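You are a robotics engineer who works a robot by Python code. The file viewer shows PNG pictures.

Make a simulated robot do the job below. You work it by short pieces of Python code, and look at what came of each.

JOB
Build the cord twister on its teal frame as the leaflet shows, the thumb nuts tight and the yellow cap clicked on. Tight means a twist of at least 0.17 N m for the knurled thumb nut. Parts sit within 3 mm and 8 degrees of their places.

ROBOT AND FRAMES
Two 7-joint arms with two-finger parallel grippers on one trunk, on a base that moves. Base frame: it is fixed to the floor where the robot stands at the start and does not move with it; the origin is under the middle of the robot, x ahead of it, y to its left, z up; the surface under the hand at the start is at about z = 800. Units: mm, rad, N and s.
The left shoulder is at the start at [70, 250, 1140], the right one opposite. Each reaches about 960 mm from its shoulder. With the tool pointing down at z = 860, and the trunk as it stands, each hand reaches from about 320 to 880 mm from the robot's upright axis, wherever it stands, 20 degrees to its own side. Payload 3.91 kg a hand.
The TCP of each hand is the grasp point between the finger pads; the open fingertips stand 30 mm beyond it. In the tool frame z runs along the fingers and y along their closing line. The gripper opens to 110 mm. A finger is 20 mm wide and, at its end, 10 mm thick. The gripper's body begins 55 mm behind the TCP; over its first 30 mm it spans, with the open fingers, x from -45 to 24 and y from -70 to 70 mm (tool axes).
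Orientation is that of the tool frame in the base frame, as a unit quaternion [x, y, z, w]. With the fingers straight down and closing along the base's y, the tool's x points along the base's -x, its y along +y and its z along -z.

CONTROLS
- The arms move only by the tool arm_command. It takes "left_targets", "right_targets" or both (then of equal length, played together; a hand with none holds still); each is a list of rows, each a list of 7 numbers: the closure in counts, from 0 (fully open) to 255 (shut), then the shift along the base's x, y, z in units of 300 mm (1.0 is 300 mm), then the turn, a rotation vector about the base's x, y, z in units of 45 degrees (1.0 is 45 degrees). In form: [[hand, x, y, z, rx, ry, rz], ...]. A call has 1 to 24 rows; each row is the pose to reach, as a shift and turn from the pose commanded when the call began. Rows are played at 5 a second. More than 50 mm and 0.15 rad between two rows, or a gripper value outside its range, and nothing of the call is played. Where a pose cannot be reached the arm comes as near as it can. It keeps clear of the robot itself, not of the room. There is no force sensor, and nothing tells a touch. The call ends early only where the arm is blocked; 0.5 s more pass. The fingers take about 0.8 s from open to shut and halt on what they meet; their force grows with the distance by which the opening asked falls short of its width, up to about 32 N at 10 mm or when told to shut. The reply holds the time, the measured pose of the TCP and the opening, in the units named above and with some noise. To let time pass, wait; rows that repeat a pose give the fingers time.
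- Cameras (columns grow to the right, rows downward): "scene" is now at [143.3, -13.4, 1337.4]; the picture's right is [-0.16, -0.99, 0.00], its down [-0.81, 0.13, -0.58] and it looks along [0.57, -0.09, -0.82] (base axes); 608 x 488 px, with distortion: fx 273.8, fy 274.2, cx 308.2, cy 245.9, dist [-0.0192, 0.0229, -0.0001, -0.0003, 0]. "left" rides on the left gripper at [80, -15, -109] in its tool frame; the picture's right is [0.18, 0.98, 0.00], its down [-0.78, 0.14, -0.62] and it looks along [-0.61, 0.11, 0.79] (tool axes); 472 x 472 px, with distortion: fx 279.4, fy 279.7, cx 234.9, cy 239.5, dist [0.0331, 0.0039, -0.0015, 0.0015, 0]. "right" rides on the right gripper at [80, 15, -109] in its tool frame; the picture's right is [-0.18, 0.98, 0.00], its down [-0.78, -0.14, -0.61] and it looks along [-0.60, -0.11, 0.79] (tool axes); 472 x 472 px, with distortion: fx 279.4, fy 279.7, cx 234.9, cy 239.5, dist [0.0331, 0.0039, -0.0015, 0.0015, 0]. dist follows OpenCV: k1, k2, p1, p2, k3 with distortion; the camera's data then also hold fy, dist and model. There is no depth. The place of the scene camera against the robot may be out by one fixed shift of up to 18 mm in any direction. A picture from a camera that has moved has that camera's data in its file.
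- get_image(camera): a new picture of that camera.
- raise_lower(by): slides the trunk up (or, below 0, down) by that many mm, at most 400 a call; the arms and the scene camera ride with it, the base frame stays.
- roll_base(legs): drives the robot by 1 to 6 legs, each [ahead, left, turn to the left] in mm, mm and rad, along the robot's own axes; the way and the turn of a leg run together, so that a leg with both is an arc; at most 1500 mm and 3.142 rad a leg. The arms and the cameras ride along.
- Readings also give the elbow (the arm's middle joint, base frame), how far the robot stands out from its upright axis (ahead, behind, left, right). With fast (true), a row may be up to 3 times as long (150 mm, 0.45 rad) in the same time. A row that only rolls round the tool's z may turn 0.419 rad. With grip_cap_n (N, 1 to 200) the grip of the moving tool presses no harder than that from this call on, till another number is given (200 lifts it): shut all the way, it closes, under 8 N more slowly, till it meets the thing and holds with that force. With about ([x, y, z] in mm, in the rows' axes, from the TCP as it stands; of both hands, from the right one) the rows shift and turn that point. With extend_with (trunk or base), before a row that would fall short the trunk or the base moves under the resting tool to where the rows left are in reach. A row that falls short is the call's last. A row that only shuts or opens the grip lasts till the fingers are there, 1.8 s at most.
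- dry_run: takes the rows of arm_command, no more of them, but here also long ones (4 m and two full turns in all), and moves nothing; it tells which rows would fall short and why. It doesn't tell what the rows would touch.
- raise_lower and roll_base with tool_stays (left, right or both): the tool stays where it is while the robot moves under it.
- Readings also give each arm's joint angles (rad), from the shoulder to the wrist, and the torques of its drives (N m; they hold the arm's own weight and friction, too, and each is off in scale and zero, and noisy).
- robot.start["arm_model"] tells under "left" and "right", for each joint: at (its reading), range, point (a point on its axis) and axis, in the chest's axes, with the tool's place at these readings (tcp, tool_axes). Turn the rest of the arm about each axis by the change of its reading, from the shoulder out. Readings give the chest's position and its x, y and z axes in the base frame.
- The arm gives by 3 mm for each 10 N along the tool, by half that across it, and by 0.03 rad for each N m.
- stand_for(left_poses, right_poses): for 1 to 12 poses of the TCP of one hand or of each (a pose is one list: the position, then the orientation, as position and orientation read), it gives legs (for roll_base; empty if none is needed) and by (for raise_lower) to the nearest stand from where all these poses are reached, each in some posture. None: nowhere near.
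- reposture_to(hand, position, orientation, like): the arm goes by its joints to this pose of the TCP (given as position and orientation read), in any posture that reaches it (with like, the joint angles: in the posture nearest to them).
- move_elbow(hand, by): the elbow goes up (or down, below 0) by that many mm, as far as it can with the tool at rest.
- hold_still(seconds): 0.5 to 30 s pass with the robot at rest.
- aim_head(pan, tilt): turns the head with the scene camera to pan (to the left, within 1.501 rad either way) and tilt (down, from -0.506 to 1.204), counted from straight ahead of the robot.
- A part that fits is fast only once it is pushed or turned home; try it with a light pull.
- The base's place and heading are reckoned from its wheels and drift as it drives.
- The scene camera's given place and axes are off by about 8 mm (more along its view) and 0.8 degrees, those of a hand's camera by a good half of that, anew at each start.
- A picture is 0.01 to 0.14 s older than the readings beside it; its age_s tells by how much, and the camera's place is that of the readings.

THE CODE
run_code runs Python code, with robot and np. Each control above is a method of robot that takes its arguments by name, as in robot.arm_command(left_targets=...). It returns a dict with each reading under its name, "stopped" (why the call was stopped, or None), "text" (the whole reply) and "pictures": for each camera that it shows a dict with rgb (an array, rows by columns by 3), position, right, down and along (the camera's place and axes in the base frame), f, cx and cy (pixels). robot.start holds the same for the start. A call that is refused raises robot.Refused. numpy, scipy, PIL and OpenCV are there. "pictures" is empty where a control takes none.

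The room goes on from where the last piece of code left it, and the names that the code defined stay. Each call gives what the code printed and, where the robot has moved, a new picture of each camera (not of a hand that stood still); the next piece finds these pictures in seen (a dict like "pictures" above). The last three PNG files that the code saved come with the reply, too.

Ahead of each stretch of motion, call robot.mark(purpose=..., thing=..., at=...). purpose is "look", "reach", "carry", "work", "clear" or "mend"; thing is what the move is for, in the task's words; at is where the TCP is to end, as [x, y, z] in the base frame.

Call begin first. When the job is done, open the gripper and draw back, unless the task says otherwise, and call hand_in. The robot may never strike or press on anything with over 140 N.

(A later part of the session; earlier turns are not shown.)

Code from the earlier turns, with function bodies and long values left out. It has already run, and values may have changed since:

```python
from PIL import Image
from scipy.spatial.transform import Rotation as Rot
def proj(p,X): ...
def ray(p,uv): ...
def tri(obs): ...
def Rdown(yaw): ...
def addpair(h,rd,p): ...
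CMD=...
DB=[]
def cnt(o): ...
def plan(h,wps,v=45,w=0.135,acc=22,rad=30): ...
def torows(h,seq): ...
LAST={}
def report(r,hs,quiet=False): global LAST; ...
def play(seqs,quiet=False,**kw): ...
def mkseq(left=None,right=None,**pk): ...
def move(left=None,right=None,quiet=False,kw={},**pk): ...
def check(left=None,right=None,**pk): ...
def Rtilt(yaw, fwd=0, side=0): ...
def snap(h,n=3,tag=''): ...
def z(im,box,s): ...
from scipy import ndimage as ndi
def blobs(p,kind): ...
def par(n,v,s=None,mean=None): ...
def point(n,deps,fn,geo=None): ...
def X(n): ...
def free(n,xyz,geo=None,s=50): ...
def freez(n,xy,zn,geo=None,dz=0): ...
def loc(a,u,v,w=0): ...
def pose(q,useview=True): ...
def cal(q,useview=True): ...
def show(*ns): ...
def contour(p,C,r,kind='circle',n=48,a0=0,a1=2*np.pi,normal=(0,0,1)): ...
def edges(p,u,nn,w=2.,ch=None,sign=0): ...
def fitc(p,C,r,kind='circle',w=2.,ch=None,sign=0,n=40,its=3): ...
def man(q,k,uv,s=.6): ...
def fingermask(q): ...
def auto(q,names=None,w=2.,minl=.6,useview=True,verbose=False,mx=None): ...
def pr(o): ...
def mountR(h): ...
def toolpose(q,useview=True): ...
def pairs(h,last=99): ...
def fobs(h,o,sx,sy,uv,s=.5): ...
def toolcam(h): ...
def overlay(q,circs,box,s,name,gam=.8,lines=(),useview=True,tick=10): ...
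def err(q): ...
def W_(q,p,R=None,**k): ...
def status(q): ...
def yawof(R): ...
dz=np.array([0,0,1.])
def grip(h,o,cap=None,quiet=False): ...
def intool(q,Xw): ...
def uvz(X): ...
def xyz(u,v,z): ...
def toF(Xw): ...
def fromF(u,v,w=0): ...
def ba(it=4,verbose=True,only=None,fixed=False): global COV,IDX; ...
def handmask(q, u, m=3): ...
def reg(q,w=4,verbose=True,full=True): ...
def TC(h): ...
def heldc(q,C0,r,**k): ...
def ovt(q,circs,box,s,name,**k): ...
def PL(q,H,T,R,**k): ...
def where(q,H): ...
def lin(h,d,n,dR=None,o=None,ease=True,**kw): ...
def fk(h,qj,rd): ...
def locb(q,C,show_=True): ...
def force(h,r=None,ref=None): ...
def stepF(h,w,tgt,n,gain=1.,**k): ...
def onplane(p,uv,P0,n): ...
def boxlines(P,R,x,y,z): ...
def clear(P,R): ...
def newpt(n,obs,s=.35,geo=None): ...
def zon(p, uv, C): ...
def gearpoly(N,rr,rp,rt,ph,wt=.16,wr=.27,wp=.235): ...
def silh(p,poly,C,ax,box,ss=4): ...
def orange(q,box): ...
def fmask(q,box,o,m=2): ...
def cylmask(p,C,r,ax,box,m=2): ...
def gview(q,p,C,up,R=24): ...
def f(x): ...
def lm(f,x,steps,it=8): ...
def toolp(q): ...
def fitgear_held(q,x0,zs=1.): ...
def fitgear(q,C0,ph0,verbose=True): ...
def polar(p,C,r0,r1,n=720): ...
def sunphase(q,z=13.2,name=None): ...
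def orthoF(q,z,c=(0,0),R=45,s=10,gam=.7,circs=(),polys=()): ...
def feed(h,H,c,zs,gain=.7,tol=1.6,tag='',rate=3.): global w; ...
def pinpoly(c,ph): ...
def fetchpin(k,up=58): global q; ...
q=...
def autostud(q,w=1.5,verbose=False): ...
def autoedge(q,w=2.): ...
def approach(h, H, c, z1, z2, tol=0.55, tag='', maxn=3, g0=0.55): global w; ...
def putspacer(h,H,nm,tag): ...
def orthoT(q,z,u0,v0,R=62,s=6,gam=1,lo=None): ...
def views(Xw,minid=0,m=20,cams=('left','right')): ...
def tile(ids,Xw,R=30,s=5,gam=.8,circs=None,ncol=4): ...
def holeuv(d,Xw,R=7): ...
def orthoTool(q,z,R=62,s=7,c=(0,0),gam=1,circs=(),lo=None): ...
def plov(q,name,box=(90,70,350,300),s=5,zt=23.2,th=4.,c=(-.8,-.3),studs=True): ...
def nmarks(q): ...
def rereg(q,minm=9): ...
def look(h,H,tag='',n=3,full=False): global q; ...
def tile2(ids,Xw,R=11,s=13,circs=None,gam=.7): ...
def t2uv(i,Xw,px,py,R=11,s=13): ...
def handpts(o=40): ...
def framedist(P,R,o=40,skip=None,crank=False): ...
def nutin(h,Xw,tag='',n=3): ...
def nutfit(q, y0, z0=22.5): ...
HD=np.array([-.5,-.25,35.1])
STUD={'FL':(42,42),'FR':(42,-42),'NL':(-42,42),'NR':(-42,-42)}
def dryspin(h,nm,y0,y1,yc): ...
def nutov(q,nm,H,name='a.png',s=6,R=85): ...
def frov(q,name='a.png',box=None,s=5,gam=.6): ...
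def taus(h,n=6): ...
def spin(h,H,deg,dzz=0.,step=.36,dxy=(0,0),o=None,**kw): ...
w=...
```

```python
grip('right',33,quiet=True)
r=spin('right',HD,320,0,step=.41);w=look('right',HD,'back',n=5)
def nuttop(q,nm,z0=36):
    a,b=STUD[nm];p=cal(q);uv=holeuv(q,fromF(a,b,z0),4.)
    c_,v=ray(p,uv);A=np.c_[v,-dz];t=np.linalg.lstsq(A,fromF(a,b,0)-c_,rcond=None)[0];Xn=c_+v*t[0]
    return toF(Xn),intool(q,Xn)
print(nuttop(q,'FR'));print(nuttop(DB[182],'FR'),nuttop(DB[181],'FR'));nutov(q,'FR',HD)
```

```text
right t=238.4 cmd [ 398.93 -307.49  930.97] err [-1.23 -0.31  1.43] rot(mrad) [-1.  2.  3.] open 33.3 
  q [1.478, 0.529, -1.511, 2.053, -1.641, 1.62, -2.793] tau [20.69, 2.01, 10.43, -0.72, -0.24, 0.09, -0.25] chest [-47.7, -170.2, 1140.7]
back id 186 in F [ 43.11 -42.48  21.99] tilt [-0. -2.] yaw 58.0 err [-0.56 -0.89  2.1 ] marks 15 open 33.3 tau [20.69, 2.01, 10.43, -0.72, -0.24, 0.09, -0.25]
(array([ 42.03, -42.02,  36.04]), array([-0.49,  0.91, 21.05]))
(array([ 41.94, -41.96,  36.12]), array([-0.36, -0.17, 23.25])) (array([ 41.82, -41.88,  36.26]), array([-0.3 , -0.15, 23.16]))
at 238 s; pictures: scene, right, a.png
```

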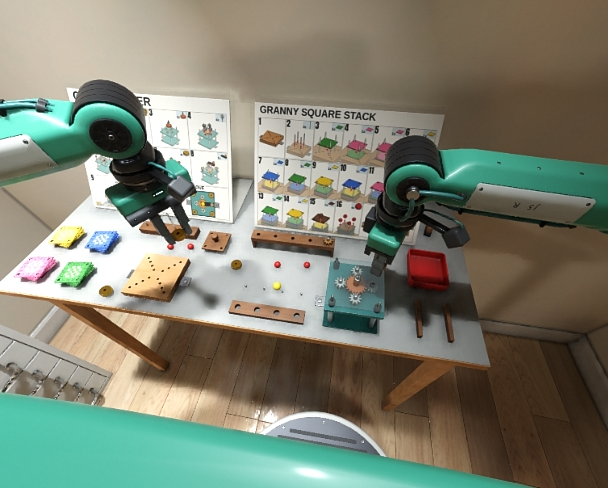

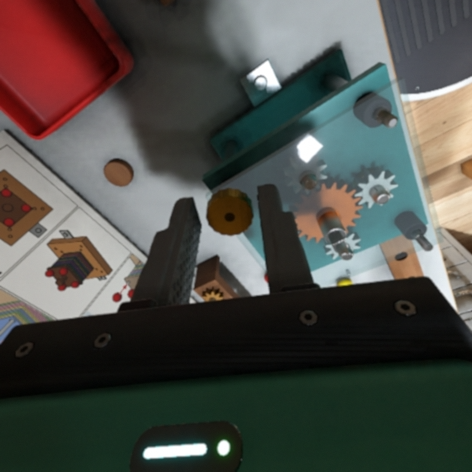

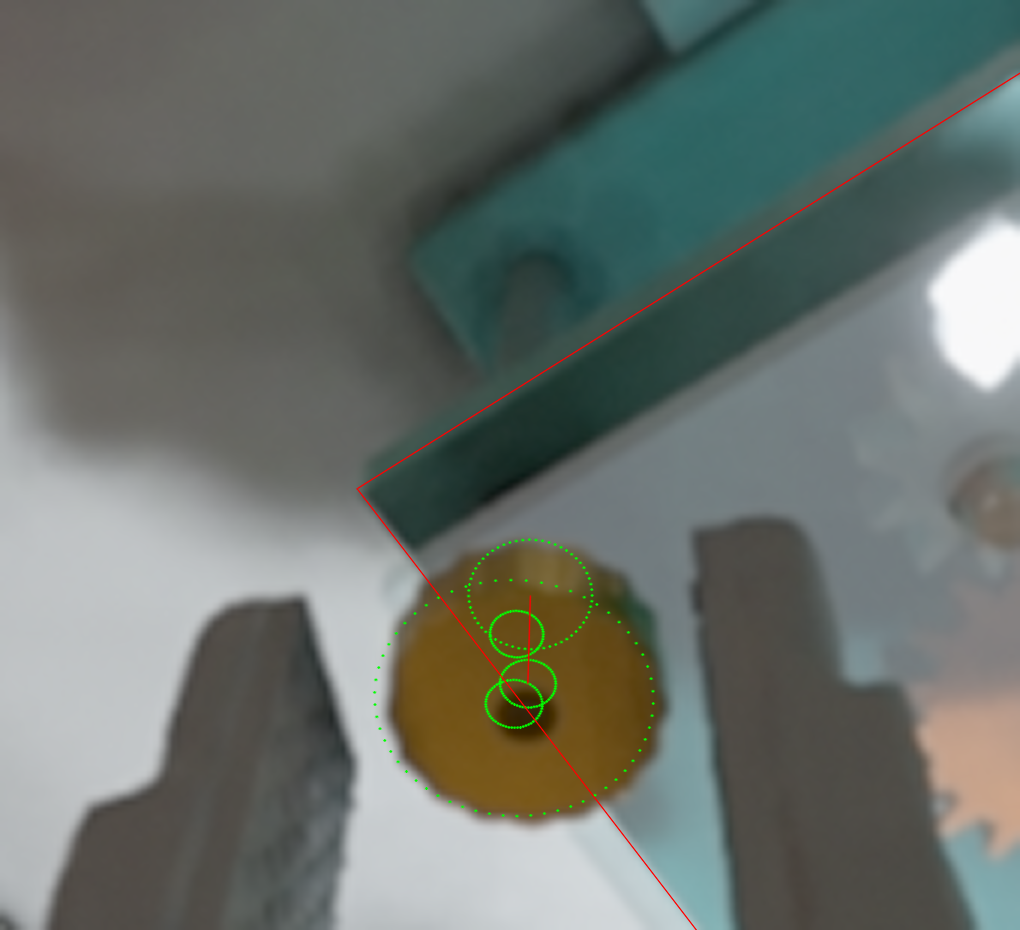

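```python
P,R=toolpose(q);p=CMD['right'][0]+R.apply([-.1,1.0,0])*[1,1,0]*.7
play({'right':[(p,CMD['right'][1],12.),(p,CMD['right'][1],12.)]},quiet=True)
HD=np.array([-.4,-.2,33.1])
lin('right',[0,0,-2.4],2,ease=False,quiet=True);w=look('right',HD,'press',n=4);print(nuttop(q,'FR'))
r=spin('right',HD,-100,-.3,step=.3);w=look('right',HD,'turn',n=4);print(nutfit(q,-.2,21.1)[1])
nutov(q,'FR',HD)
```

```text
press id 187 in F [ 41.68 -42.36  23.47] tilt [ 1. -2.] yaw 58.0 err [-1.33 -0.91  3.98] marks 16 open 23.8 tau [16.25, 1.54, 7.88, -0.29, 0.3, 0.01, -0.25]
(array([ 41.88, -41.92,  35.16]), array([-0.88, -0.23, 21.41]))
right t=241.5 cmd [ 398.59 -306.41  928.27] err [-2.29 -1.19  3.23] rot(mrad) [-1. -2.  1.] open 23.8 
  q [1.433, 0.524, -1.468, 2.056, -1.665, 1.656, -1.045] tau [17.19, -0.15, 8.22, 0.8, 0.3, -0.43, -0.27] chest [-48.8, -171.4, 1141.6]
turn id 188 in F [ 41.48 -41.79  23.15] tilt [-0.  0.] yaw -41.7 err [-1.41 -0.37  3.96] marks 15 open 23.8 tau [17.19, -0.15, 8.22, 0.8, 0.3, -0.43, -0.27]
[-0.73 -0.21 21.1 ]
at 241 s; pictures: scene, right, a.png
```

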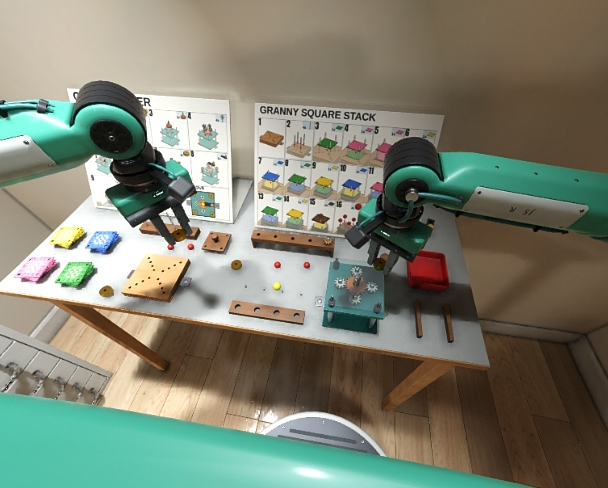

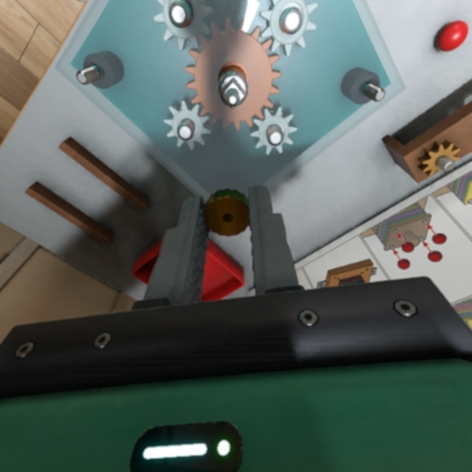

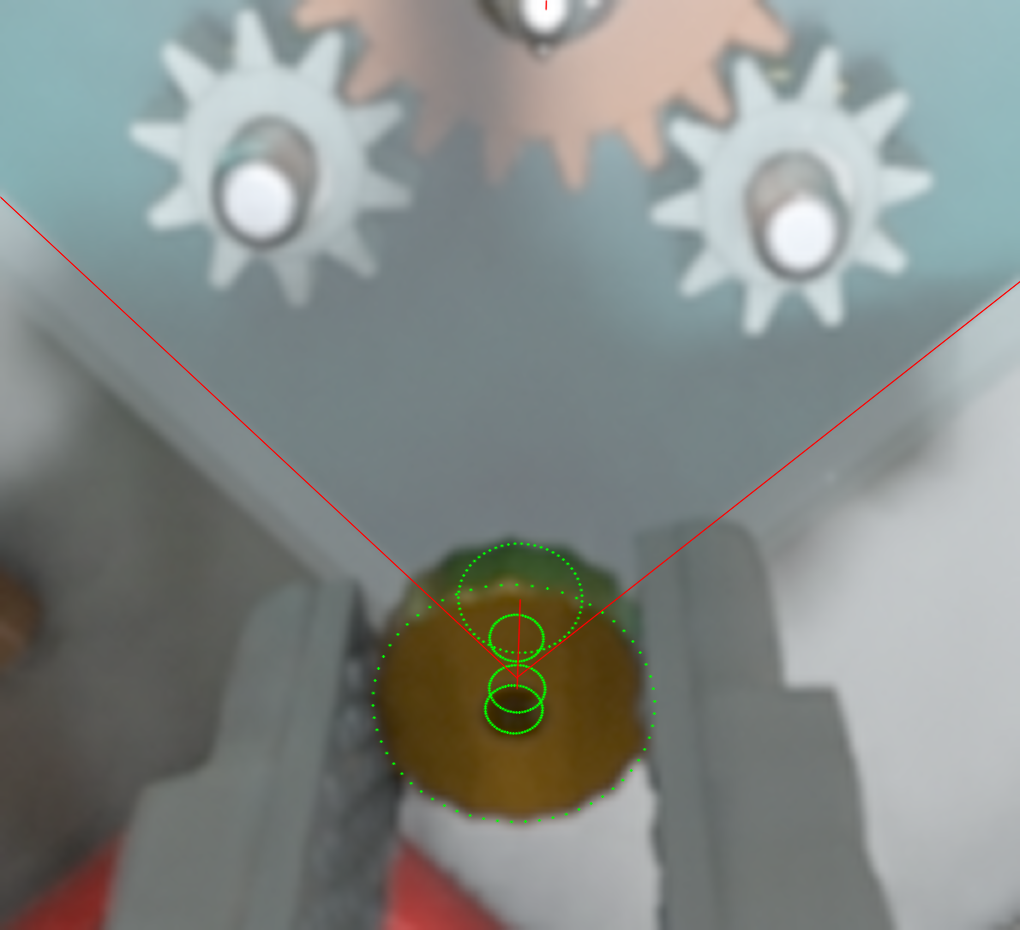

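```python
HD=np.array([-.6,-.2,33.1])
r=spin('right',HD,-220,-.5,step=.40,o=17.);w=look('right',HD,'turn',n=3)
def rewind(h,H,deg,dzz=0.,oo=32.):
    # open, wind back (the fingers finish opening first), and look
    p0,R0,o0=CMD[h];play({h:[(p0,R0,oo)]},quiet=True)
    return spin(h,H,deg,dzz,step=.41)
if LAST['right_joint torques'][6]<.05:
    rewind('right',HD,320,dzz=1.5);w=look('right',HD,'back',n=4);print(nuttop(q,'FR',34))
```

```text
right t=243.8 cmd [ 398.79 -307.58  927.77] err [-1.69 -0.72  3.83] rot(mrad) [-1. -2.  5.] open 23.6 
  q [1.314, 0.508, -1.332, 2.054, -1.723, 1.772, 2.773] tau [16.61, 3.62, 8.1, -0.68, -0.39, 0.66, -0.17] chest [-49.2, -169.8, 1138.9]
turn id 189 in F [ 41.99 -42.47  22.96] tilt [-0. -1.] yaw 98.4 err [-1.17 -0.97  4.27] marks 6 open 23.6 tau [16.61, 3.62, 8.1, -0.68, -0.39, 0.66, -0.17]
right t=247.8 cmd [ 398.42 -307.36  929.27] err [-1.22 -0.24  0.03] rot(mrad) [-3.  5.  3.] open 32.0 
  q [1.463, 0.527, -1.51, 2.053, -1.651, 1.621, -2.794] tau [21.0, 0.92, 10.56, 0.04, -0.05, -0.1, -0.24] chest [-48.6, -171.2, 1142.3]
back id 190 in F [ 42.43 -42.8   21.87] tilt [-5. -1.] yaw 58.0 err [-0.64 -1.35  1.68] marks 16 open 32.0 tau [21.0, 0.92, 10.56, 0.04, -0.05, -0.1, -0.24]
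(array([ 42.45, -42.31,  35.11]), array([-1.01,  0.01, 19.86]))
at 248 s; pictures: scene, right
```

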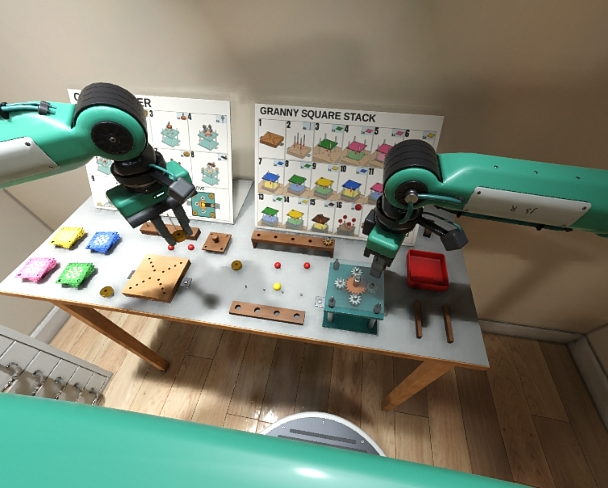

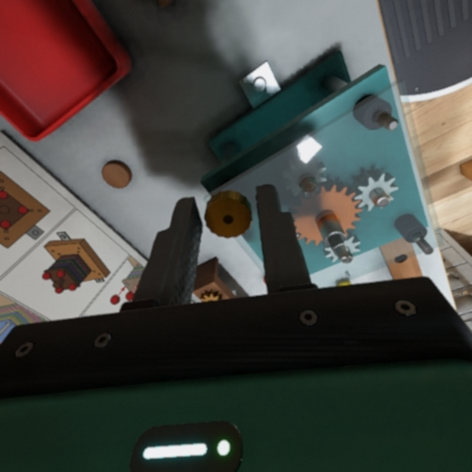

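```python
def stroke(h,H,deg,o,dzz=0.,dxy=(0,0),step=.41,pre=(0,0,0),quiet=False):
    # first row sets the fingers, the rest roll about the nut's axis
    p0,R0,o0=CMD[h];a=np.radians(deg);n=max(1,int(np.ceil(abs(a)/step)));Hx=np.array([H[0],H[1],0.]);rows=[[cnt(o),0,0,0,0,0,0]] if o!=o0 else []
    for t in np.arange(1,n+1)/n:
        R=Rot.from_rotvec([0,0,a*t])*R0;p=p0+R0.apply(Hx)-R.apply(Hx)+np.array([dxy[0],dxy[1],dzz])*t
        rows.append([cnt(o)]+((p-p0)/300).tolist()+[0,0,a*t/(np.pi/4)])
    r=robot.arm_command(**{h+'_targets':rows})
    if r['stopped'] or 'short' in r['text']: print(r['text']);report(r,[h]);print('!!! CMD not updated');return r
    CMD[h]=[p,R,o];report(r,[h],quiet);return r
HD=np.array([-.7,-.2,32.])
r=stroke('right',HD,-326,17.,dzz=-1.0);w=look('right',HD,'turn',n=3)
if LAST['right_joint torques'][6]<.05:
    r=stroke('right',HD,330,32.,dzz=.5);w=look('right',HD,'back',n=4);print(nuttop(q,'FR',34))
```

```text
right t=251.7 cmd [ 398.78 -307.58  928.27] err [-0.68 -1.02  1.13] rot(mrad) [ 0.  0. -1.] open 24.1 
  q [1.302, 0.508, -1.328, 2.056, -1.735, 1.773, 2.883] tau [20.75, 4.35, 10.72, -0.32, -0.6, 0.91, -0.24] chest [-48.6, -170.8, 1140.8]
turn id 191 in F [ 41.97 -42.3   22.08] tilt [ 1. -1.] yaw 92.0 err [-1.24 -0.87  1.79] marks 8 open 24.1 tau [20.75, 4.35, 10.72, -0.32, -0.6, 0.91, -0.24]
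right t=255.6 cmd [ 398.45 -307.4   928.77] err [-2.35 -0.5   0.53] rot(mrad) [-2. -1.  5.] open 32.2 
  q [1.492, 0.531, -1.525, 2.058, -1.634, 1.609, -2.861] tau [19.62, 2.61, 9.88, 0.12, -0.12, 0.01, -0.14] chest [-47.3, -171.0, 1136.5]
back id 192 in F [ 42.13 -43.55  22.03] tilt [-1. -4.] yaw 62.2 err [-1.24 -2.03  1.24] marks 19 open 32.2 tau [19.62, 2.61, 9.88, 0.12, -0.12, 0.01, -0.14]
(array([ 42.13, -42.08,  34.51]), array([-2.05,  0.24, 19.51]))
at 256 s; pictures: scene, right
```

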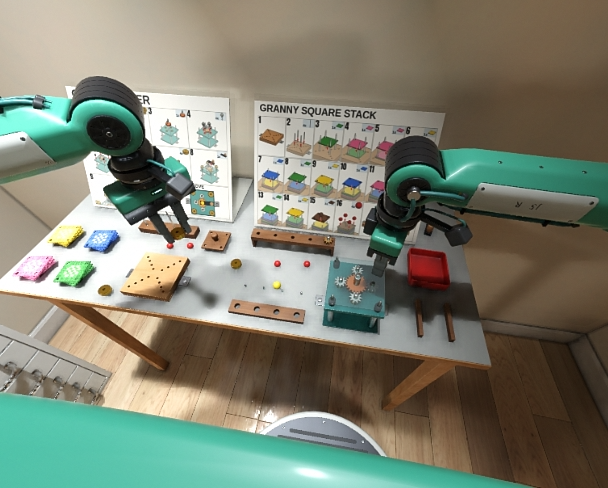

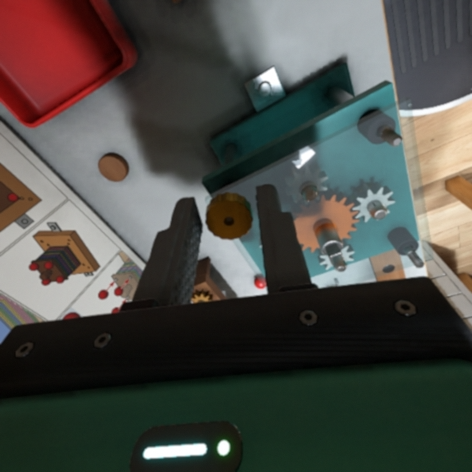

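```python
def stroke(h,H,deg,o,dzz=0.,dxy=(0,0),step=.41,pre=None,quiet=False):
    p0,R0,o0=CMD[h];a=np.radians(deg);n=max(1,int(np.ceil(abs(a)/step)));Hx=np.array([H[0],H[1],0.]);rows=[];b=np.zeros(3)
    if pre is not None: b=np.array(pre,float);rows.append([cnt(o0)]+(b/300).tolist()+[0,0,0])
    if o!=o0: rows.append([cnt(o)]+(b/300).tolist()+[0,0,0])
    for t in np.arange(1,n+1)/n:
        R=Rot.from_rotvec([0,0,a*t])*R0;p=p0+b+R0.apply(Hx)-R.apply(Hx)+np.array([dxy[0],dxy[1],dzz])*t
        rows.append([cnt(o)]+((p-p0)/300).tolist()+[0,0,a*t/(np.pi/4)])
    r=robot.arm_command(**{h+'_targets':rows})
    if r['stopped'] or 'short' in r['text']: print(r['text']);report(r,[h]);print('!!! CMD not updated');return r
    CMD[h]=[p,R,o];report(r,[h],quiet);return r
P,R=toolpose(q);pre=R.apply([-1.1,.3,0])*[1,1,0]+1.3*dz
r=stroke('right',HD,-332,17.,dzz=-.9,pre=pre);w=look('right',HD,'turn',n=3);print(nutfit(q,-.2,20.8)[1])
if LAST['right_joint torques'][6]<.05:
    r=stroke('right',HD,332,32.,dzz=0);w=look('right',HD,'back',n=4);print(nuttop(q,'FR',34))
```

```text
right t=259.7 cmd [ 399.01 -306.46  929.17] err [-2.51 -0.94  0.53] rot(mrad) [0. 0. 0.] open 24.0 
  q [1.314, 0.51, -1.337, 2.056, -1.726, 1.766, 2.92] tau [20.5, 2.79, 10.06, -0.13, -0.28, 0.15, -0.37] chest [-47.9, -170.3, 1138.7]
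turn id 193 in F [ 41.92 -41.79  22.24] tilt [ 1. -1.] yaw 90.0 err [-1.45 -1.48  1.05] marks 9 open 24.0 tau [20.5, 2.79, 10.06, -0.13, -0.28, 0.15, -0.37]
[-1.35 -0.31 20.8 ]
right t=263.5 cmd [ 398.7  -306.29  929.17] err [-1.   -1.31  0.53] rot(mrad) [-0.  4.  0.] open 31.9 
  q [1.484, 0.527, -1.525, 2.053, -1.637, 1.606, -2.859] tau [19.83, 1.05, 9.93, -0.52, -0.34, 0.01, -0.1] chest [-46.8, -171.3, 1139.9]
back id 194 in F [ 42.35 -41.87  22.31] tilt [-3.  0.] yaw 62.1 err [-0.93 -1.68  1.12] marks 16 open 31.9 tau [19.83, 1.05, 9.93, -0.52, -0.34, 0.01, -0.1]
(array([ 41.97, -41.98,  33.19]), array([-0.47,  0.16, 21.12]))
at 263 s; pictures: scene
```

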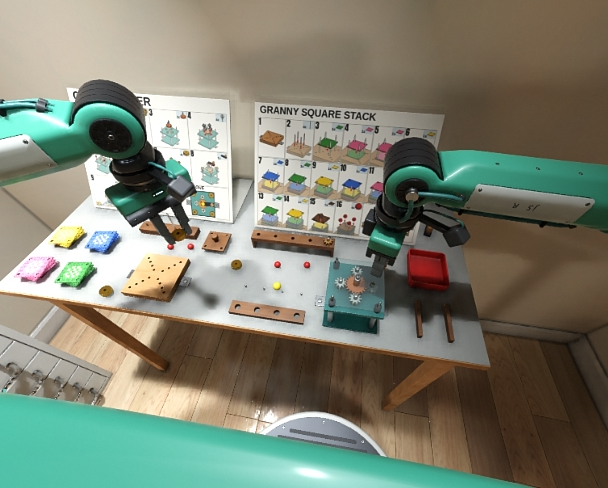

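```python
HD=np.array([-.5,-.2,33.1])
for k in range(3):
    r=stroke('right',HD,-110.5,17.,dzz=-.2,step=.33)
    if LAST['right_joint torques'][6]>.03: break
w=look('right',HD,'turn',n=3);print(nutfit(q,-.2,21)[1]);nutov(q,'FR',HD)
```

```text
right t=265.5 cmd [ 398.93 -305.43  928.97] err [-1.43 -2.07  0.43] rot(mrad) [-1.  7. -3.] open 23.9 
  q [1.435, 0.524, -1.477, 2.051, -1.662, 1.649, -0.93] tau [19.76, 0.43, 9.9, -0.61, -0.34, -0.49, -0.27] chest [-48.4, -171.1, 1141.5]
right t=267.3 cmd [ 399.65 -305.95  928.77] err [ 0.45 -1.75  1.13] rot(mrad) [0. 0. 6.] open 23.9 
  q [1.384, 0.517, -1.415, 2.049, -1.689, 1.698, 0.984] tau [19.95, 2.73, 10.17, 0.5, -0.04, 0.2, 0.0] chest [-48.8, -170.0, 1139.3]
right t=268.9 cmd [ 398.92 -306.44  928.57] err [-1.02 -1.06  0.63] rot(mrad) [0. 0. 1.] open 23.8 
  q [1.311, 0.508, -1.335, 2.054, -1.726, 1.768, 2.908] tau [19.66, 1.95, 10.37, 1.3, -0.27, -0.1, -0.07] chest [-47.1, -169.2, 1139.8]
turn id 195 in F [ 42.03 -42.52  21.26] tilt [-3. -1.] yaw 90.6 err [-1.24 -2.03  1.77] marks 9 open 23.8 tau [19.66, 1.95, 10.37, 1.3, -0.27, -0.1, -0.07]
[-1.04 -0.23 21.  ]
at 269 s; pictures: scene, right, a.png
```

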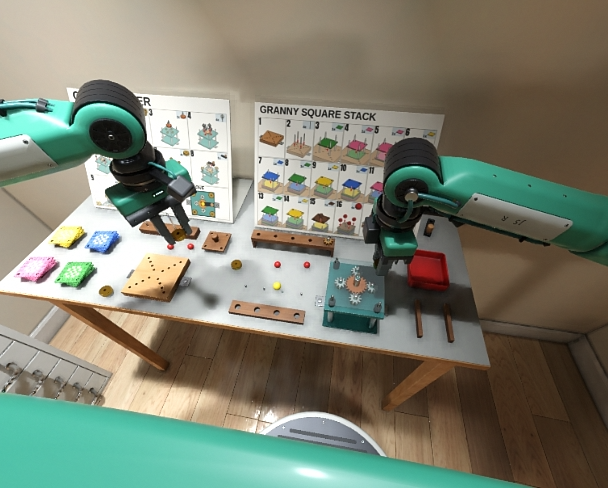

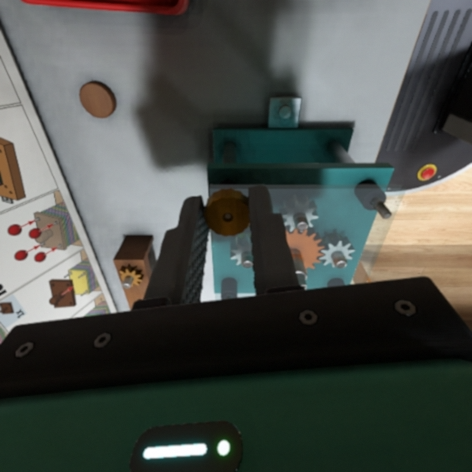

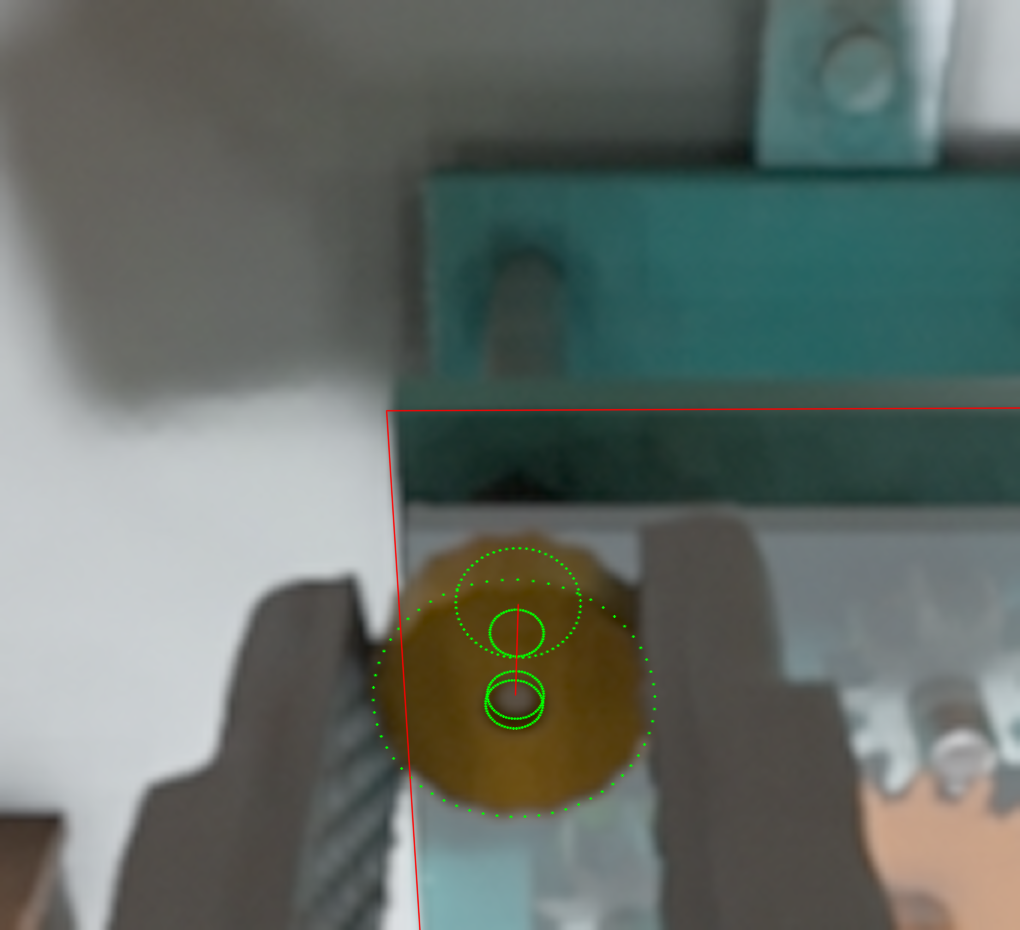

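```python
r=robot.get_image(camera='right');print(list(r.keys()),r['text'][:300])
r=robot.dry_run(right_targets=[[cnt(17.),0,0,0,0,0,0]]);print(list(r.keys()),r['text'][:300])
```

```text
['stopped', 'text', 'taken', 'pictures'] taken
['stopped', 'text', 'every row is in reach', 'pictures'] every row is in reach
at 269 s; pictures: scene
```

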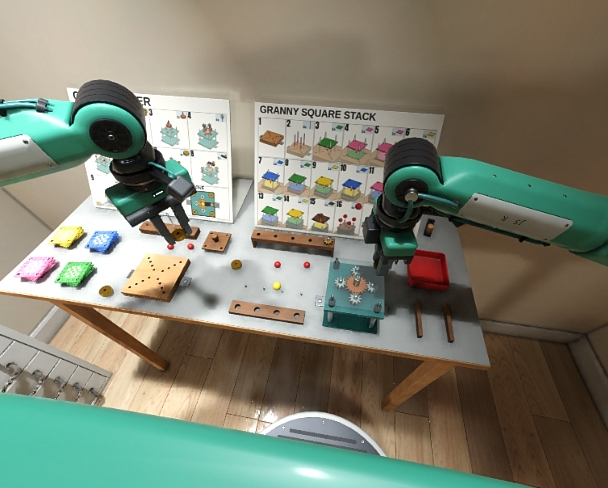

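```python
def t7(h,n=3):
    T=[LAST[h+'_joint torques'][6]]
    for i in range(n): T.append(robot.hold_still(seconds=.5)[h+'_joint torques'][6])
    return round(float(np.mean(T)),3),T
print(t7('right'))
ims=[orthoTool(DB[i],z,R=16,s=10,gam=.7,c=(x,0)) for i,z,x in ((187,21.4,-.9),(189,21.4,-.9),(194,21.1,-.5),(195,21.,-1))]
Image.fromarray(np.hstack(ims)).save('a.png')
```

```text
(-0.165, [-0.07, -0.24, -0.1, -0.25])
at 270 s; pictures: scene, a.png
```

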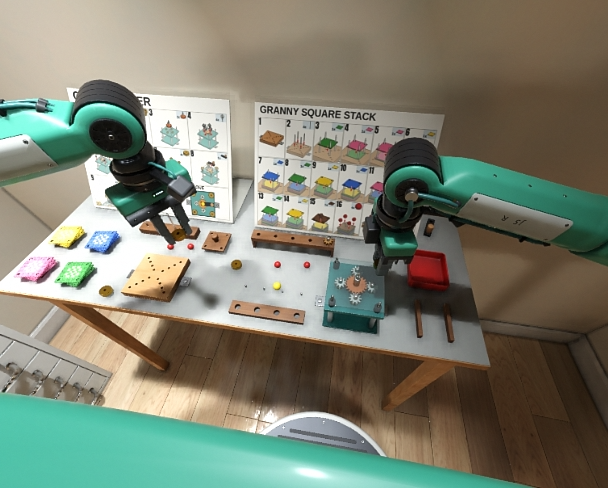

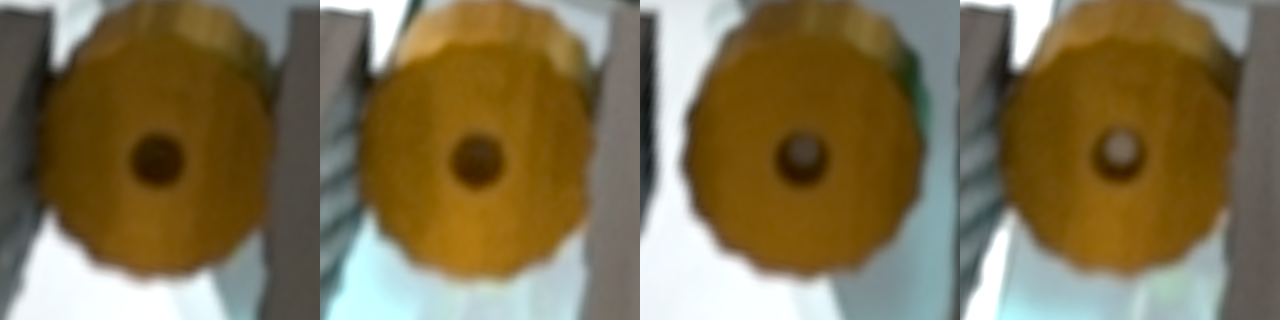

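```python
r=stroke('right',HD,331.5,32.,dzz=.3);w=look('right',HD,'back',n=4);a,t=nuttop(q,'FR',33);print(a,t)
P,R=toolpose(q);pre=R.apply([t[0]+.5,t[1]+.2,0])*[1,1,0]*.6
for k in range(3):
    r=stroke('right',HD,-110.5,17.,dzz=-.2,step=.33,pre=pre if k==0 and np.linalg.norm(pre)>.4 else None)
    if LAST['right_joint torques'][6]>.03: break
w=look('right',HD,'turn',n=3);print(nutfit(q,-.2,21)[1])
ims=[orthoTool(DB[i],21,R=16,s=10,gam=.7,c=(-.7,0)) for i in (195,-2,-1)]
Image.fromarray(np.hstack(ims)).save('a.png')
```

```text
right t=274.2 cmd [ 398.7  -306.29  928.87] err [-0.4  -1.21  0.23] rot(mrad) [-5.  1.  6.] open 31.7 
  q [1.478, 0.527, -1.52, 2.053, -1.644, 1.614, -2.864] tau [19.17, 2.09, 10.48, -0.19, -0.3, -0.11, -0.27] chest [-47.1, -169.3, 1140.2]
back id 196 in F [ 42.65 -42.28  21.69] tilt [-3. -5.] yaw 62.4 err [-0.61 -1.78  1.91] marks 17 open 31.7 tau [19.17, 2.09, 10.48, -0.19, -0.3, -0.11, -0.27]
[ 42.23 -42.14  33.62] [-0.44  0.24 21.18]
right t=276.3 cmd [ 398.93 -305.43  928.67] err [-0.93 -1.67  0.43] rot(mrad) [-4.  6.  2.] open 24.3 
  q [1.443, 0.522, -1.485, 2.049, -1.656, 1.644, -0.934] tau [21.01, -1.19, 11.57, -1.06, -0.49, -1.14, -0.22] chest [-50.0, -171.4, 1140.2]
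right t=277.9 cmd [ 399.65 -305.95  928.47] err [ 0.55 -1.45  1.43] rot(mrad) [4. 3. 4.] open 24.2 
  q [1.372, 0.517, -1.407, 2.049, -1.696, 1.703, 0.983] tau [18.37, 2.2, 9.72, 0.81, 0.17, 0.14, -0.18] chest [-47.8, -170.3, 1139.8]
right t=279.6 cmd [ 398.92 -306.44  928.27] err [-1.32 -1.06  1.03] rot(mrad) [-1.  1. -2.] open 23.8 
  q [1.316, 0.504, -1.335, 2.053, -1.721, 1.772, 2.915] tau [19.8, 2.68, 10.34, 0.21, -0.36, 0.05, -0.17] chest [-47.1, -169.1, 1136.3]
turn id 197 in F [ 41.76 -41.82  20.65] tilt [-3. -3.] yaw 90.5 err [-1.4  -1.25  1.46] marks 8 open 23.8 tau [19.8, 2.68, 10.34, 0.21, -0.36, 0.05, -0.17]
[-0.42 -0.33 21.  ]
at 280 s; pictures: scene, a.png
```

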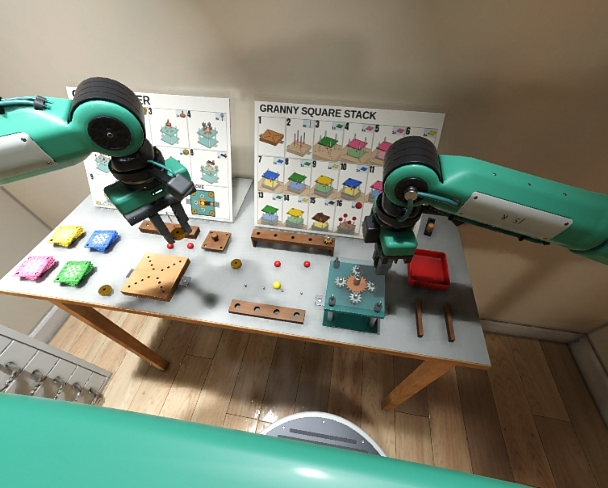

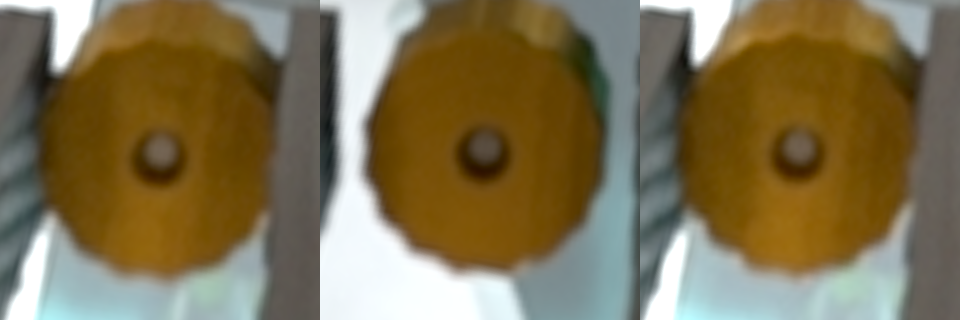

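```python
def knurl(q,c0=(-.6,0),z=21.,N=None,plot=False):
    tp=toolp(q);im=q['f32'];ch=(im[...,0]*.6+im[...,1]*.4-im[...,2])/(im.sum(2)+30)
    ch=ch.astype(np.float32);c=np.array(c0,float)
    for it in range(3):
        th=np.radians(np.r_[np.arange(180-62,180+62.1,1.5)]) if q['rd'][2]<27 else np.radians(np.arange(180-85,180+85.1,1.5))
        rr=np.arange(9.5,15,.05);Pn=np.stack([c[0]+rr[None]*np.cos(th)[:,None],c[1]+rr[None]*np.sin(th)[:,None],z+0*rr[None]*th[:,None]],-1);uv=proj(tp,Pn)
        pr=ndi.map_coordinates(im[...,2],[uv[...,1],uv[...,0]],order=3);g=ndi.gaussian_filter1d(pr,4,axis=1,order=1)
        lo=np.median(pr[:,:20],1);hi=pr[:,-25:].mean(1);i=np.argmax(g[:,15:-15],1)+15;r=rr[i];wt=np.clip((hi-lo)/40,0,1)
        out={}
        for n in ([N] if N else range(12,25)):
            A=np.c_[np.ones_like(th),np.cos(th),np.sin(th),np.cos(n*th),np.sin(n*th)];w_=wt.copy()
            for k in range(5):
                b=r-12.1;x=np.linalg.solve(A.T@(A*w_[:,None])+np.diag([.5,1e-3,1e-3,1e-3,1e-3]),A.T@(w_*b));e=b-A@x;w_=wt/(1+(e/.2)**2)
            out[n]=x
        n=max(out,key=lambda n:np.hypot(*out[n][3:]));x=out[n];c=c+x[1:3]
    ph=np.degrees(np.arctan2(x[4],x[3]))/n
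    return dict(n=n,c=c.round(2),r=round(12.1+x[0],2),amp=round(np.hypot(*x[3:]),2),ph=round(ph,1))
for i in (174,182,183,185,186,187,188,189,190,191,192,193,194,195,196,197):
    d=DB[i];k=knurl(d,z=23 if i<186 else 21);P,R=toolpose(d);yw=yawof(R);print(i,'open',d['rd'][2],'yaw %.1f'%yw,k,'world %.1f'%((yw-k['ph'])%(360/k['n'])))
```

```text
174 open 23.1 yaw 58.0 {'n': 16, 'c': array([-0.24, -0.14]), 'r': np.float64(12.05), 'amp': np.float64(0.21), 'ph': np.float64(3.6)} world 9.4
182 open 23.1 yaw 58.0 {'n': 15, 'c': array([-0.33, -0.14]), 'r': np.float64(11.87), 'amp': np.float64(0.19), 'ph': np.float64(-8.9)} world 18.9
183 open 23.1 yaw -31.8 {'n': 16, 'c': array([-0.22, -0.18]), 'r': np.float64(12.01), 'amp': np.float64(0.21), 'ph': np.float64(3.0)} world 10.2
185 open 23.1 yaw 98.1 {'n': 15, 'c': array([-0.4 , -0.18]), 'r': np.float64(11.87), 'amp': np.float64(0.18), 'ph': np.float64(-7.9)} world 10.0
186 open 33.3 yaw 58.0 {'n': 16, 'c': array([-0.26,  0.96]), 'r': np.float64(12.13), 'amp': np.float64(0.2), 'ph': np.float64(8.2)} world 4.8
187 open 23.8 yaw 58.0 {'n': 16, 'c': array([-0.78, -0.19]), 'r': np.float64(11.89), 'amp': np.float64(0.17), 'ph': np.float64(8.7)} world 4.3
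188 open 23.8 yaw -41.7 {'n': 16, 'c': array([-0.62, -0.19]), 'r': np.float64(12.07), 'amp': np.float64(0.2), 'ph': np.float64(8.3)} world 17.5
189 open 23.6 yaw 98.4 {'n': 16, 'c': array([-0.92, -0.23]), 'r': np.float64(11.88), 'amp': np.float64(0.21), 'ph': np.float64(8.5)} world 22.4
190 open 32.0 yaw 58.0 {'n': 16, 'c': array([-1.6 , -0.13]), 'r': np.float64(12.23), 'amp': np.float64(0.21), 'ph': np.float64(-9.8)} world 0.3
191 open 24.1 yaw 92.0 {'n': 16, 'c': array([-1.66, -0.34]), 'r': np.float64(11.98), 'amp': np.float64(0.21), 'ph': np.float64(-9.3)} world 11.3
192 open 32.2 yaw 62.2 {'n': 16, 'c': array([-2.76,  0.08]), 'r': np.float64(12.32), 'amp': np.float64(0.19), 'ph': np.float64(6.0)} world 11.2
193 open 24.0 yaw 90.0 {'n': 15, 'c': array([-1.14, -0.23]), 'r': np.float64(11.91), 'amp': np.float64(0.21), 'ph': np.float64(-9.4)} world 3.4
194 open 31.9 yaw 62.1 {'n': 16, 'c': array([-0.12,  0.29]), 'r': np.float64(12.19), 'amp': np.float64(0.2), 'ph': np.float64(-3.5)} world 20.6
195 open 23.8 yaw 90.6 {'n': 16, 'c': array([-0.79, -0.17]), 'r': np.float64(11.83), 'amp': np.float64(0.17), 'ph': np.float64(-4.8)} world 5.4
196 open 31.7 yaw 62.4 {'n': 16, 'c': array([0.11, 0.45]), 'r': np.float64(12.13), 'amp': np.float64(0.2), 'ph': np.float64(-9.2)} world 4.1
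197 open 23.8 yaw 90.5 {'n': 16, 'c': array([-0.31, -0.25]), 'r': np.float64(11.88), 'amp': np.float64(0.24), 'ph': np.float64(-1.4)} world 1.9
at 280 s; pictures: none, as the robot has not moved
```

```python
def kn(q,z=21.):
    k=knurl(q,z=z,N=16);P,R=toolpose(q);k['world']=round((yawof(R)-k['ph'])%22.5,1);return k
r=stroke('right',HD,62,30.,dzz=0);w=look('right',HD,'back',n=3);print(kn(q))
r=stroke('right',HD,-11,8.,step=.1);w=look('right',HD,'twist',n=3);print(kn(q))
r=stroke('right',HD,-11,8.,step=.1);w=look('right',HD,'twist',n=3);print(kn(q))
```

```text
right t=281.1 cmd [ 399.46 -306.35  928.27] err [-0.16 -1.05  1.43] rot(mrad) [1. 4. 4.] open 29.5 
  q [1.356, 0.511, -1.386, 2.049, -1.703, 1.726, 1.829] tau [19.98, 1.72, 9.35, 0.38, -0.23, 0.01, -0.21] chest [-49.1, -170.2, 1139.2]
back id 198 in F [ 43.9  -41.39  22.01] tilt [-2. -2.] yaw 152.6 err [ 0.75 -1.2   2.82] marks 3 open 29.5 tau [19.98, 1.72, 9.35, 0.38, -0.23, 0.01, -0.21]
{'n': 16, 'c': array([-1.45,  1.01]), 'r': np.float64(12.26), 'amp': np.float64(0.21), 'ph': np.float64(-7.0), 'world': np.float64(2.1)}
right t=282.5 cmd [ 399.38 -306.41  928.27] err [-1.38 -0.49  0.33] rot(mrad) [-6.  2. 18.] open 23.6 
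  q [1.347, 0.51, -1.379, 2.051, -1.709, 1.738, 2.011] tau [19.72, 0.63, 9.78, -0.46, -0.31, -0.8, 0.19] chest [-49.2, -170.6, 1139.2]
twist id 199 in F [ 41.07 -41.    20.21] tilt [-3. -6.] yaw 142.5 err [-1.93 -0.21  1.02] marks 7 open 23.6 tau [19.72, 0.63, 9.78, -0.46, -0.31, -0.8, 0.19]
{'n': 16, 'c': array([-1.01, -0.25]), 'r': np.float64(11.99), 'amp': np.float64(0.2), 'ph': np.float64(6.1), 'world': np.float64(1.4)}
right t=283.2 cmd [ 399.29 -306.45  928.27] err [-1.49 -0.35  0.23] rot(mrad) [-5.  3.  8.] open 24.0 
  q [1.337, 0.51, -1.368, 2.053, -1.716, 1.745, 2.211] tau [20.88, 1.4, 10.57, 0.02, -0.45, -0.45, 0.04] chest [-49.4, -170.5, 1139.2]
twist id 200 in F [ 40.17 -40.82  20.42] tilt [-2. -5.] yaw 131.0 err [-2.81  0.1   1.24] marks 2 open 24.0 tau [20.88, 1.4, 10.57, 0.02, -0.45, -0.45, 0.04]
{'n': 16, 'c': array([-0.56, -0.22]), 'r': np.float64(12.12), 'amp': np.float64(0.22), 'ph': np.float64(-2.0), 'world': np.float64(20.5)}
at 283 s; pictures: scene, right
```

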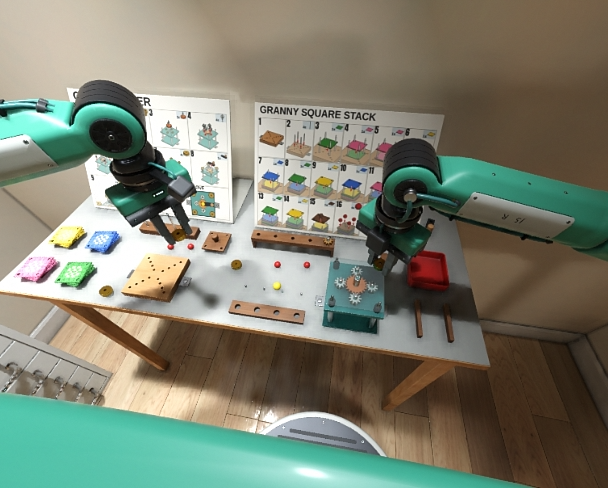

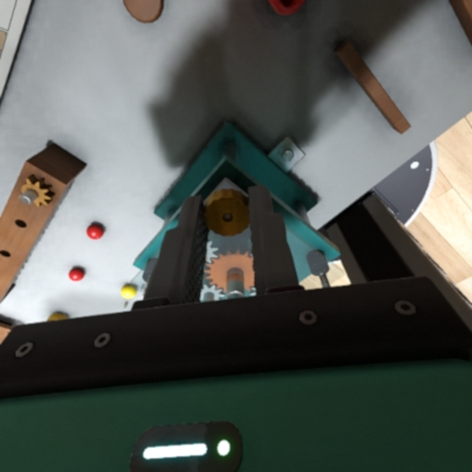

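```python
print(uvz(X('crH')),uvz(X('crA')),uvz(X('crB')))
Cc=xyz(658,-384,810);vs=views(Cc,m=5);print(vs)
Image.fromarray(tile([22,47,48,126,133,136],Cc,R=50,s=4,gam=.6,ncol=3)).save('a.png')
```

```text
[ 680.96 -391.29  806.63] [ 694.2  -384.72  804.83] [ 688.57 -401.51  805.77]
[(2, 509), (4, 587), (7, 509), (16, 221), (22, 223), (47, 141), (48, 111), (49, 112), (50, 425), (51, 425), (52, 425), (53, 425), (54, 423), (55, 422), (56, 423), (126, 169), (133, 143), (136, 141)]
at 283 s; pictures: a.png
```

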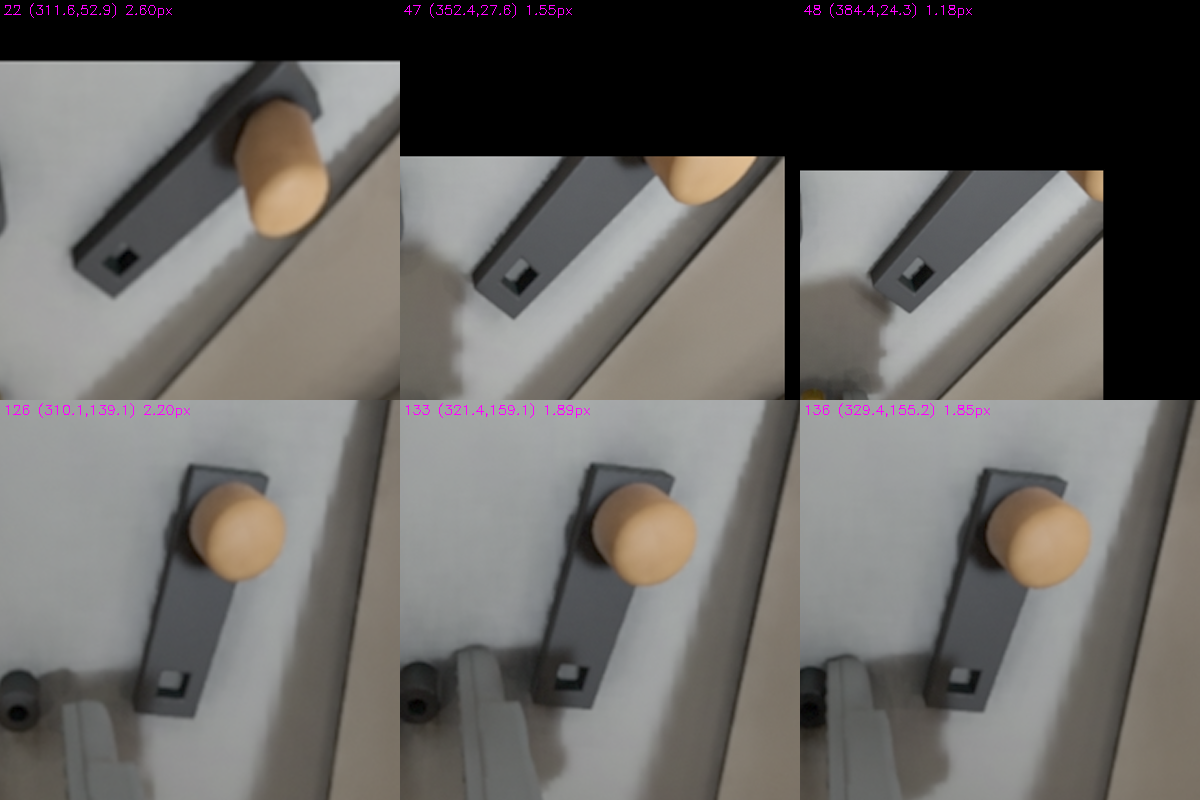

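```python
def t1uv(i,Xw,px,py,R=50,s=4):
    p=cal(DB[i]);uv=proj(p,Xw);r=int(R*279/((Xw-p['position'])@p['along']))+1;N=int(2*R*s);return p,uv+(np.array([px%N,py%N])-N/2+.5)*(2*r/N)
a,res=tri([t1uv(22,Cc,290,200),t1uv(126,Cc,243,540),t1uv(133,Cc,653,545),t1uv(136,Cc,1046,547)]);print('knob top',uvz(a),res)
ims=[orthoT(DB[i],805.5,655,-385,R=45,s=7,gam=.7) for i in (22,126,133,47)]
Image.fromarray(np.vstack([np.hstack(ims[:2]),np.hstack(ims[2:])])).save('a.png')
```

```text
knob top [ 639.53 -379.77  830.84] [[-1.0, 0.6], [-0.8, -0.5], [-2.2, 1.0], [4.3, -1.9]]
at 283 s; pictures: a.png
```

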